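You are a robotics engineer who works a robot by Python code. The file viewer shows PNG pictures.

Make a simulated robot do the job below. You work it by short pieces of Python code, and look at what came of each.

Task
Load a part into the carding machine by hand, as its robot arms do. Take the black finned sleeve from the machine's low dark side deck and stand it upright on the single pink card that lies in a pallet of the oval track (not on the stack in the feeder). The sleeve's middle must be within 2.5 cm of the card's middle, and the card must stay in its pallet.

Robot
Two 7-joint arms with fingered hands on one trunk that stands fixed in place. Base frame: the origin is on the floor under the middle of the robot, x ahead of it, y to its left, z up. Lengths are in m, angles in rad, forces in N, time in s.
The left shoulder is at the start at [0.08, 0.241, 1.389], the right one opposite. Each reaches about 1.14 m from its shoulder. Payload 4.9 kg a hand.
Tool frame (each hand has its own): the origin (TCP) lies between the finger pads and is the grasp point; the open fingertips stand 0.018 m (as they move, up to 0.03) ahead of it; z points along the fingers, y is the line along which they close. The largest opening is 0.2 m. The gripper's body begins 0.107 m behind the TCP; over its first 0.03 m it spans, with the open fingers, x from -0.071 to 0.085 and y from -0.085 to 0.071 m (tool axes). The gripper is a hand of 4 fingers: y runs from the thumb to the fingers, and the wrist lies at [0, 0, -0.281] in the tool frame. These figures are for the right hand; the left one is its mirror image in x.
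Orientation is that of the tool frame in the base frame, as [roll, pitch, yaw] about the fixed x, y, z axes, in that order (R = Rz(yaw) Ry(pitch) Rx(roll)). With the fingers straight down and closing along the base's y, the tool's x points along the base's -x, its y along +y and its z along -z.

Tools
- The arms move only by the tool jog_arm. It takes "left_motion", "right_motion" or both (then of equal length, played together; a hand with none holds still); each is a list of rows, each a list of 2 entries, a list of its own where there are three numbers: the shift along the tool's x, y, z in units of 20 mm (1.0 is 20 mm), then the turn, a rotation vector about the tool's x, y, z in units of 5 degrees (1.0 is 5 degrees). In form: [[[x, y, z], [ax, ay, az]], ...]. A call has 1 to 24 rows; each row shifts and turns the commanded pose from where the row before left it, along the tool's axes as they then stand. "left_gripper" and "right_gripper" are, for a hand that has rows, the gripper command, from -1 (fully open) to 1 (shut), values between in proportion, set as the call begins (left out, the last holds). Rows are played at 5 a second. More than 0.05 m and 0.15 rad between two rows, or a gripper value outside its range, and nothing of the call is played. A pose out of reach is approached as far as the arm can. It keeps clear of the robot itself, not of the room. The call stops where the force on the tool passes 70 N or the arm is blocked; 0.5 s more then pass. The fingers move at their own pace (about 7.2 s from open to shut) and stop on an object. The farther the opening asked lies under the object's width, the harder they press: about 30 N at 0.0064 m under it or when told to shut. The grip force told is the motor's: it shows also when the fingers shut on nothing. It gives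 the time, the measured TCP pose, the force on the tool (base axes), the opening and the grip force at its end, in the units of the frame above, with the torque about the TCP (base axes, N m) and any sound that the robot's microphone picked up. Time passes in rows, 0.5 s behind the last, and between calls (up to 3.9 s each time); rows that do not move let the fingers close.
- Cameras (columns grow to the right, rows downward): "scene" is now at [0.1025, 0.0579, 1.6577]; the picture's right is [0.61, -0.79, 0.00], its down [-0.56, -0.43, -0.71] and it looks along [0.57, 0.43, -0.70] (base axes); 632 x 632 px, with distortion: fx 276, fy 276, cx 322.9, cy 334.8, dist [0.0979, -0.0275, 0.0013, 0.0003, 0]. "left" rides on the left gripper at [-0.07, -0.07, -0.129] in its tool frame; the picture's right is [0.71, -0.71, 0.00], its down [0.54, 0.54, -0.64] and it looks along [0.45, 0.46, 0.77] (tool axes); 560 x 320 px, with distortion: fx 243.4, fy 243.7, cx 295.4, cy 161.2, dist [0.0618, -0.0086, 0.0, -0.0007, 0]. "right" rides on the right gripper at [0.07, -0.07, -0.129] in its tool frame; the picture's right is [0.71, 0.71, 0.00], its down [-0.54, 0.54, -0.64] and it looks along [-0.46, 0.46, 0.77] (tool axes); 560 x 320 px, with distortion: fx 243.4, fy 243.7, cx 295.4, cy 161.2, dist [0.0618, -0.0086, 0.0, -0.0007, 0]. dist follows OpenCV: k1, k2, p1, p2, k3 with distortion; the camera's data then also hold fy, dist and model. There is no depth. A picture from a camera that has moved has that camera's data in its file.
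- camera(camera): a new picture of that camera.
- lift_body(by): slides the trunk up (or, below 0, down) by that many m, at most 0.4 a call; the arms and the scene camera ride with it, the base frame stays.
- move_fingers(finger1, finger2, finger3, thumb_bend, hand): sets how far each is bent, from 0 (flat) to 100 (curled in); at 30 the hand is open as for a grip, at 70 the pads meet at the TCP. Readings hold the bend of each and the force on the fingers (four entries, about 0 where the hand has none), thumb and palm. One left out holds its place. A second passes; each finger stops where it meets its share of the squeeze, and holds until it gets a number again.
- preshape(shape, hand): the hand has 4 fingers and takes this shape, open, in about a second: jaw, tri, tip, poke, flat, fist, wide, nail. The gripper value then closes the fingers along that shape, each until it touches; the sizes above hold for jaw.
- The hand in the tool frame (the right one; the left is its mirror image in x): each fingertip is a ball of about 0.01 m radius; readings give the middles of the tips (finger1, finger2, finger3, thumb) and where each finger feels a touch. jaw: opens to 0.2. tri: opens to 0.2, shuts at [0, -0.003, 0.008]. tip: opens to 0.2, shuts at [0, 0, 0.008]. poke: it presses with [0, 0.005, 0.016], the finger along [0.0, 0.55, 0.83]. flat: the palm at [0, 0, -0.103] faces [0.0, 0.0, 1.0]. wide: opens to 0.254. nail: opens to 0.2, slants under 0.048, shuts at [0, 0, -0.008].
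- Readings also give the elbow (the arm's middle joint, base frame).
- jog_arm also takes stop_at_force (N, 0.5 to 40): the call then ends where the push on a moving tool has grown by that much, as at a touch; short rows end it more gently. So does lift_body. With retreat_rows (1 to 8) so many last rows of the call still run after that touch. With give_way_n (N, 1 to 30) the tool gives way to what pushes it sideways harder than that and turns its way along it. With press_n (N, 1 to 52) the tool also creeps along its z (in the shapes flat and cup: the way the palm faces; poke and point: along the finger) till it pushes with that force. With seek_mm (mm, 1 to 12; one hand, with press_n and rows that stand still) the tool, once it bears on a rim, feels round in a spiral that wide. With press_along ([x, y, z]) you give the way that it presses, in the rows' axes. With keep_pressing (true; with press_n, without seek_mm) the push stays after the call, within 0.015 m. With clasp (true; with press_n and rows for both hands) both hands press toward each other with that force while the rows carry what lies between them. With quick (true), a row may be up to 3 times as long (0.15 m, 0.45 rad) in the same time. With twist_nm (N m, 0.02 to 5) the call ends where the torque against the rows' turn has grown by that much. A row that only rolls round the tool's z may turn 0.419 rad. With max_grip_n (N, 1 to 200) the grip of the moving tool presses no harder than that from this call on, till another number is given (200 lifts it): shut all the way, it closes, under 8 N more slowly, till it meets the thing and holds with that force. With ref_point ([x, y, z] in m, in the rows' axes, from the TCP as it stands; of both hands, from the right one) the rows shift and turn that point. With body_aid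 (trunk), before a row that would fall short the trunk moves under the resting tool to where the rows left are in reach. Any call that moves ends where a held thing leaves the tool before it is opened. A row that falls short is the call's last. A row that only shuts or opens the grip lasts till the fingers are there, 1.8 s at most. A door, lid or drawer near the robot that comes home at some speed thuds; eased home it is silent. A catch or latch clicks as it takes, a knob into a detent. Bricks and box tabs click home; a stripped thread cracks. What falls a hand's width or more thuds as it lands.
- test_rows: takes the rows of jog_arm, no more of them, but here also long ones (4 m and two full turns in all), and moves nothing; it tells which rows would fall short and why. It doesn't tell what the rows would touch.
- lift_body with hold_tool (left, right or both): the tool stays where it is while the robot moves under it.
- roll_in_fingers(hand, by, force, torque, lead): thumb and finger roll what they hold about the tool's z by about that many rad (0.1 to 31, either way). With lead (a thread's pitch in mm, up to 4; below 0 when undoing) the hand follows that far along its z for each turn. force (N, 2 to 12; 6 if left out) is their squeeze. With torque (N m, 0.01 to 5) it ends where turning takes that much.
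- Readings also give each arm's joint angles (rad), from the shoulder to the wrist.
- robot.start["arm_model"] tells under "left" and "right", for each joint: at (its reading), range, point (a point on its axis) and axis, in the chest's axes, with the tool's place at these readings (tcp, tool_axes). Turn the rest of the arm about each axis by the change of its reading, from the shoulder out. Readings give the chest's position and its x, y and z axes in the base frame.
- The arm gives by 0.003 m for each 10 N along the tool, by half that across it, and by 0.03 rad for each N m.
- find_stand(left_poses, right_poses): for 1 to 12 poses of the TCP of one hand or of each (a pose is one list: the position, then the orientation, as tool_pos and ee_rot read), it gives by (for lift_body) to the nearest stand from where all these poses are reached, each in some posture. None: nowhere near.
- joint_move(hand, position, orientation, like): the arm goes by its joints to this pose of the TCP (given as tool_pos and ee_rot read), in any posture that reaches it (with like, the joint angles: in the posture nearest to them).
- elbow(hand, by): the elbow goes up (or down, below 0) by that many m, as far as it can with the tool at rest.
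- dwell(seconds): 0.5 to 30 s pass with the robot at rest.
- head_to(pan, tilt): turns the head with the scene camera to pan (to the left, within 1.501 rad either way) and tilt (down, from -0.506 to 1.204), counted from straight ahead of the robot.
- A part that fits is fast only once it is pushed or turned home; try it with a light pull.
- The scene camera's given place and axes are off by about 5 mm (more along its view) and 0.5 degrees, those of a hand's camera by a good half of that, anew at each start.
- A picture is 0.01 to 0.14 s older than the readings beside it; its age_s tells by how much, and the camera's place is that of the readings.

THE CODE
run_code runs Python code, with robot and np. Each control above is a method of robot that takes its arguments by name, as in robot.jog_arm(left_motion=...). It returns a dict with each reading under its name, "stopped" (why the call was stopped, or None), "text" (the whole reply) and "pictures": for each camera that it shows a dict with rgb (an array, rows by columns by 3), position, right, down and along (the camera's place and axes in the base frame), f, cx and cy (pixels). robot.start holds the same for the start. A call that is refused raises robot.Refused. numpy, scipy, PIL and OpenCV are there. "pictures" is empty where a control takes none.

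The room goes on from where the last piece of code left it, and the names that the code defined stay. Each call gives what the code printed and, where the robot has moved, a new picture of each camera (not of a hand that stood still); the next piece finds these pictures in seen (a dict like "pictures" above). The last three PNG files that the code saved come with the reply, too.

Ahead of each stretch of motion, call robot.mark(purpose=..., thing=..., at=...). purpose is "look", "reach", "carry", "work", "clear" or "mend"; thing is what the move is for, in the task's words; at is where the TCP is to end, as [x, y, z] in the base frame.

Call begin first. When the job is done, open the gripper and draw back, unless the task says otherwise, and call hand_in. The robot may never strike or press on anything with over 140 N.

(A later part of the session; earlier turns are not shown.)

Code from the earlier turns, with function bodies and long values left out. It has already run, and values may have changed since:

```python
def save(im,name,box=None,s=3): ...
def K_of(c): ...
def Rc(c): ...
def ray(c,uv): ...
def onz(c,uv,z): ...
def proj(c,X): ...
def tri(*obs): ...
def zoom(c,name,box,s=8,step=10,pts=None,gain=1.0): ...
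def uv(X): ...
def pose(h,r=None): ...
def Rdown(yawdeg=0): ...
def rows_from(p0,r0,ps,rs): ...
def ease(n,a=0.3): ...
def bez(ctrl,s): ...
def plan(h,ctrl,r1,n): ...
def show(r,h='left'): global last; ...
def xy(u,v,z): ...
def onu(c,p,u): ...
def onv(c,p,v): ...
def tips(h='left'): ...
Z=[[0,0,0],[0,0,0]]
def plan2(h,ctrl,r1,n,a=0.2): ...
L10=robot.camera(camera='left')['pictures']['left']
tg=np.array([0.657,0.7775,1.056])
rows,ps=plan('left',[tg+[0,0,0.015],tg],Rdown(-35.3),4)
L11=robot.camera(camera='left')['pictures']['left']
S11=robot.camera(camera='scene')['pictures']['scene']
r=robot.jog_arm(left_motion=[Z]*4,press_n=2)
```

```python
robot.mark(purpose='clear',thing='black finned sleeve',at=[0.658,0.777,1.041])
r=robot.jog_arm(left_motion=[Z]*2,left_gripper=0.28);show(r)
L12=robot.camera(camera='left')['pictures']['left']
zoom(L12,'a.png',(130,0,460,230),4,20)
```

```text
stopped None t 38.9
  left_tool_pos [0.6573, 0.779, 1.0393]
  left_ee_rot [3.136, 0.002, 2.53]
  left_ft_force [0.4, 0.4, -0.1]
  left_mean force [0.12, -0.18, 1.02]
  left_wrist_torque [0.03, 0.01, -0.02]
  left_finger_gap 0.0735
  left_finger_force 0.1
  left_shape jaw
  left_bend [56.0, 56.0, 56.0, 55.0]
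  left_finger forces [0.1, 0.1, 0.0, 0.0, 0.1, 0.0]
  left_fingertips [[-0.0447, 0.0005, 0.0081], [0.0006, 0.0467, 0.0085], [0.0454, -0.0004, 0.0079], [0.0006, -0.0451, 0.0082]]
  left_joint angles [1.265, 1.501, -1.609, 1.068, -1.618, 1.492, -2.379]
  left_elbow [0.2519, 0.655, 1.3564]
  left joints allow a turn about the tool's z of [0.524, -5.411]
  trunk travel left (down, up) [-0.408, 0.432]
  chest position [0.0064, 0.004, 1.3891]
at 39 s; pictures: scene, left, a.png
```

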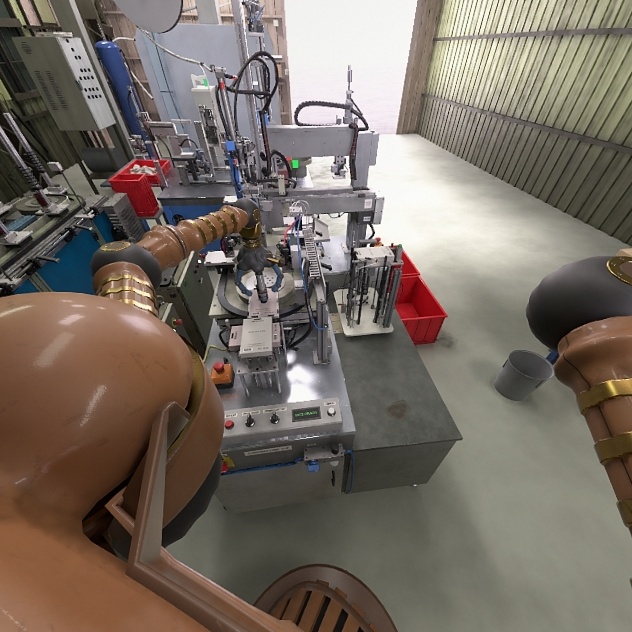

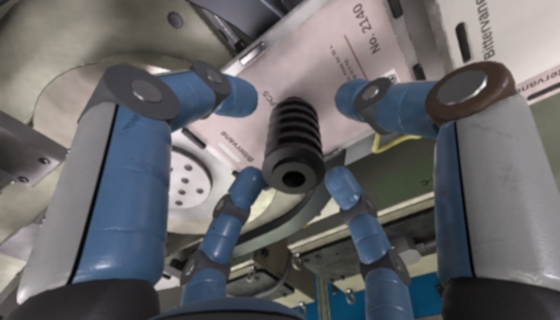

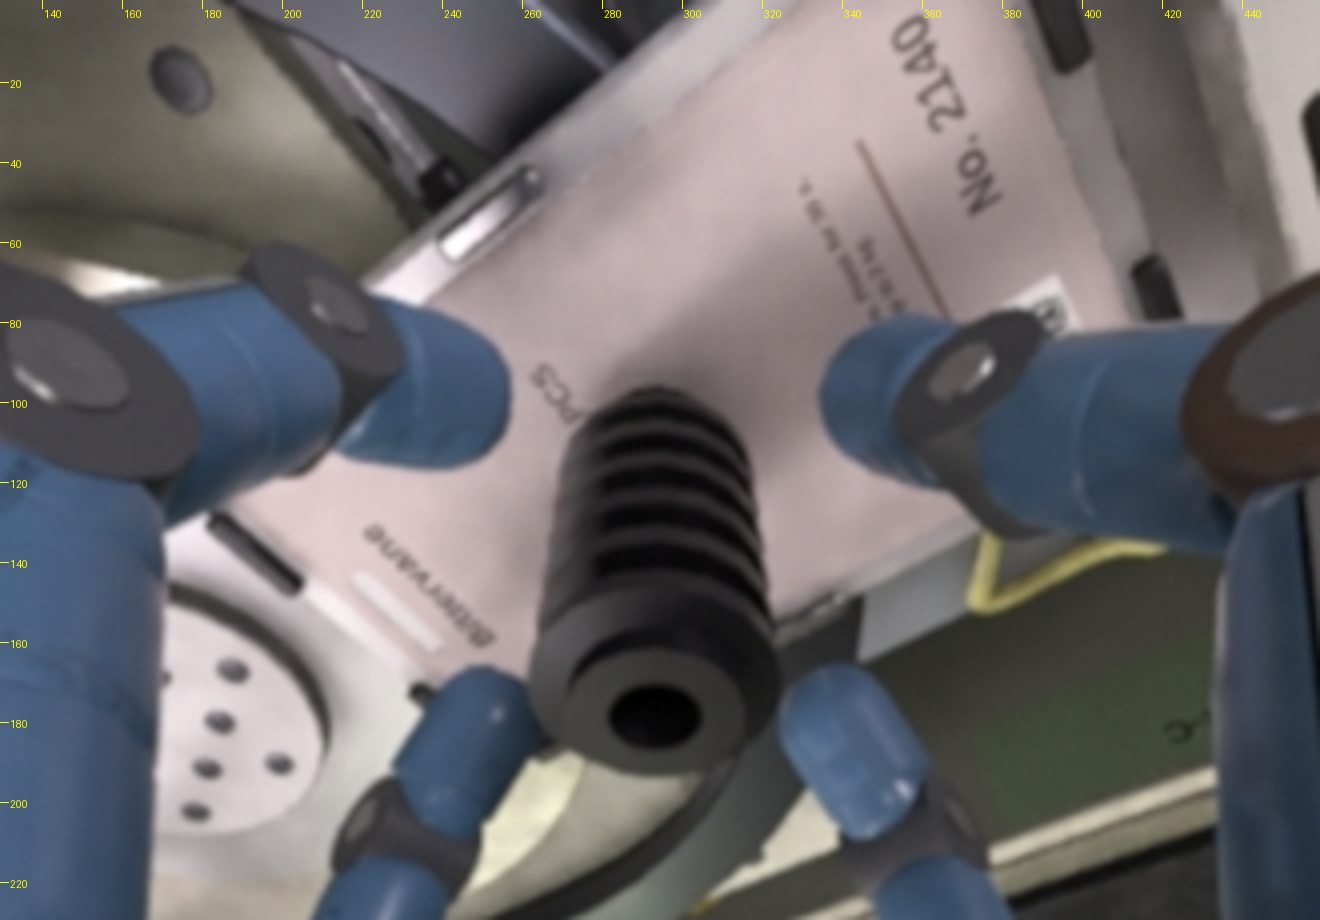

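```python
p,rr=pose('left');end=xy(0.87,0.19,1.21)
rows,ps=plan('left',[p+[0,0,0.12],p+[0,0,0.17],end],rr,12)
print(np.array([uv(q) for q in ps[:6]]))
robot.mark(purpose='clear',thing='black finned sleeve',at=end.tolist())
r=robot.jog_arm(left_motion=rows,left_gripper=-0.35);show(r)
L13=robot.camera(camera='left')['pictures']['left'];S13=robot.camera(camera='scene')['pictures']['scene']
zoom(S13,'b.png',(230,265,295,330),14,5)
```

```text
[[1.0156 0.0861 1.0462]
 [1.0156 0.0861 1.0656]
 [1.0149 0.0865 1.0939]
 [1.0122 0.0885 1.1255]
 [1.0044 0.094  1.156 ]
 [0.9881 0.1057 1.1807]]
stopped None t 41.8
  left_tool_pos [0.481, 0.7494, 1.2115]
  left_ee_rot [3.138, -0.001, 2.527]
  left_ft_force [-0.4, -0.3, 0.0]
  left_wrist_torque [0.02, -0.02, 0.03]
  left_finger_gap 0.1334
  left_finger_force 0.1
  left_shape jaw
  left_bend [43.0, 43.0, 43.0, 44.0]
  left_finger forces [0.0, 0.0, 0.1, 0.0, 0.1, 0.0]
  left_fingertips [[-0.0761, 0.0002, 0.0082], [-0.0003, 0.0766, 0.0079], [0.0772, -0.0002, 0.0081], [0.0001, -0.0771, 0.008]]
  left_joint angles [1.693, 1.682, -1.449, 1.641, -1.457, 1.679, -2.225]
  left_elbow [0.0665, 0.6861, 1.4421]
  left joints allow a turn about the tool's z of [0.698, -5.411]
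  trunk travel left (down, up) [-0.408, 0.432]
  chest position [0.0047, 0.0041, 1.3881]
at 42 s; pictures: scene, left, b.png
```

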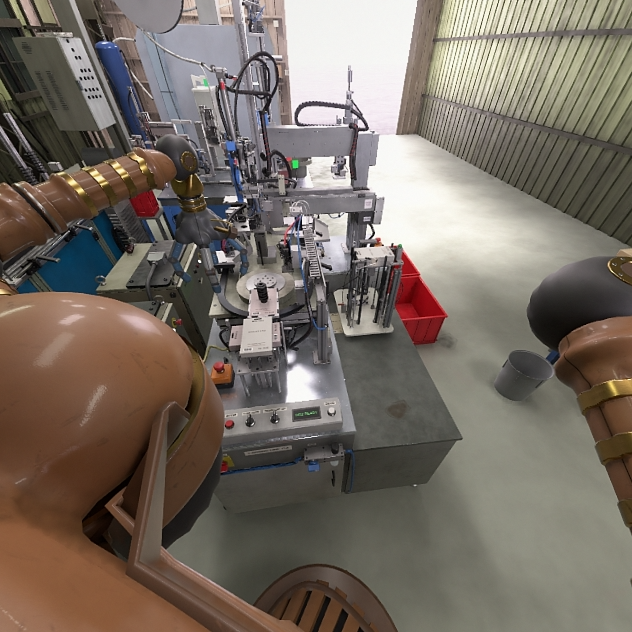

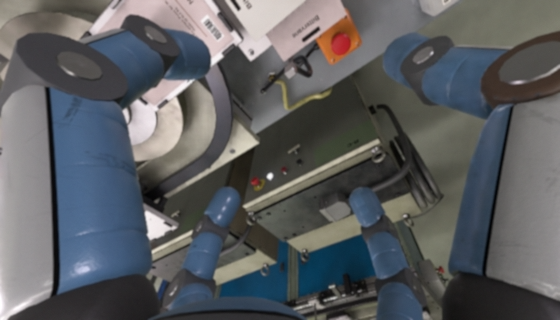

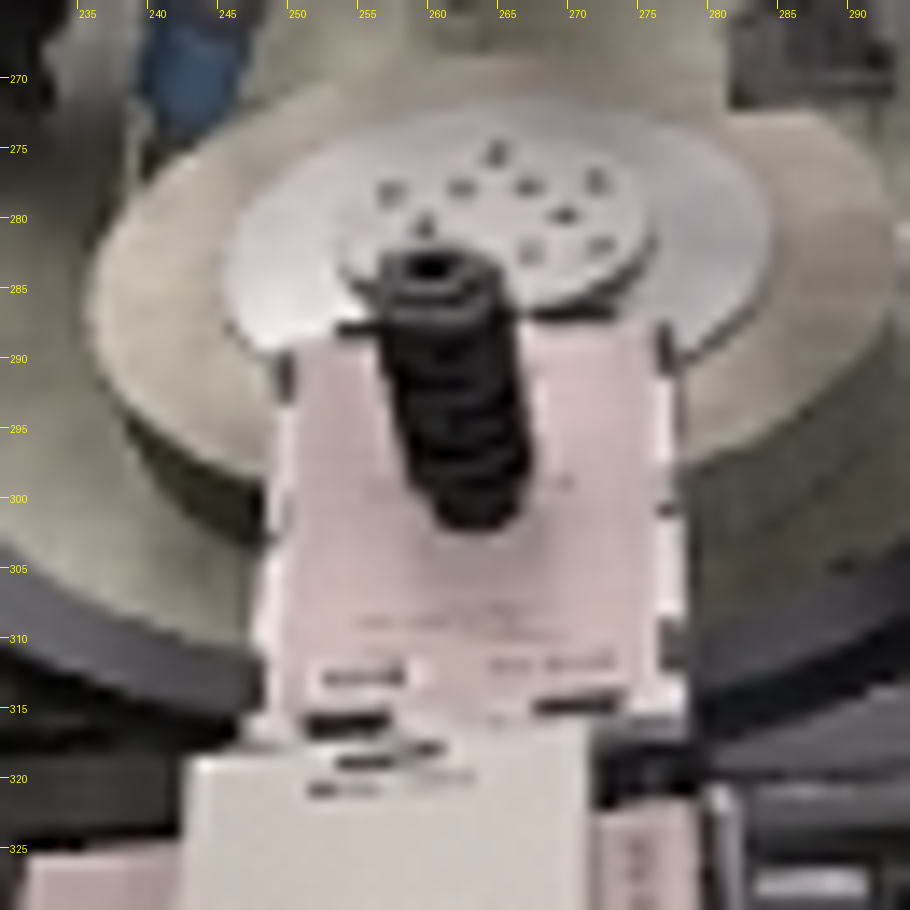

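```python
Q=np.array([onz(S13,p,0.985) for p in [(251,289),(275.5,287.7),(276,314),(249,315.7)]])
t=onz(S13,(260.2,283.5),1.065);f=onz(S13,(263.3,300.6),0.985)
print(Q.mean(0),t,f,np.linalg.norm((t-Q.mean(0))[:2]),np.linalg.norm((f-Q.mean(0))[:2]))
```

```text
[0.6584 0.7782 0.985 ] [0.6608 0.7778 1.065 ] [0.6604 0.7786 0.985 ] 0.0024882415797135215 0.0020826678356150397
at 42 s; pictures: none, as the robot has not moved
```

Request:
hand_in()

```text
Handed in.
```

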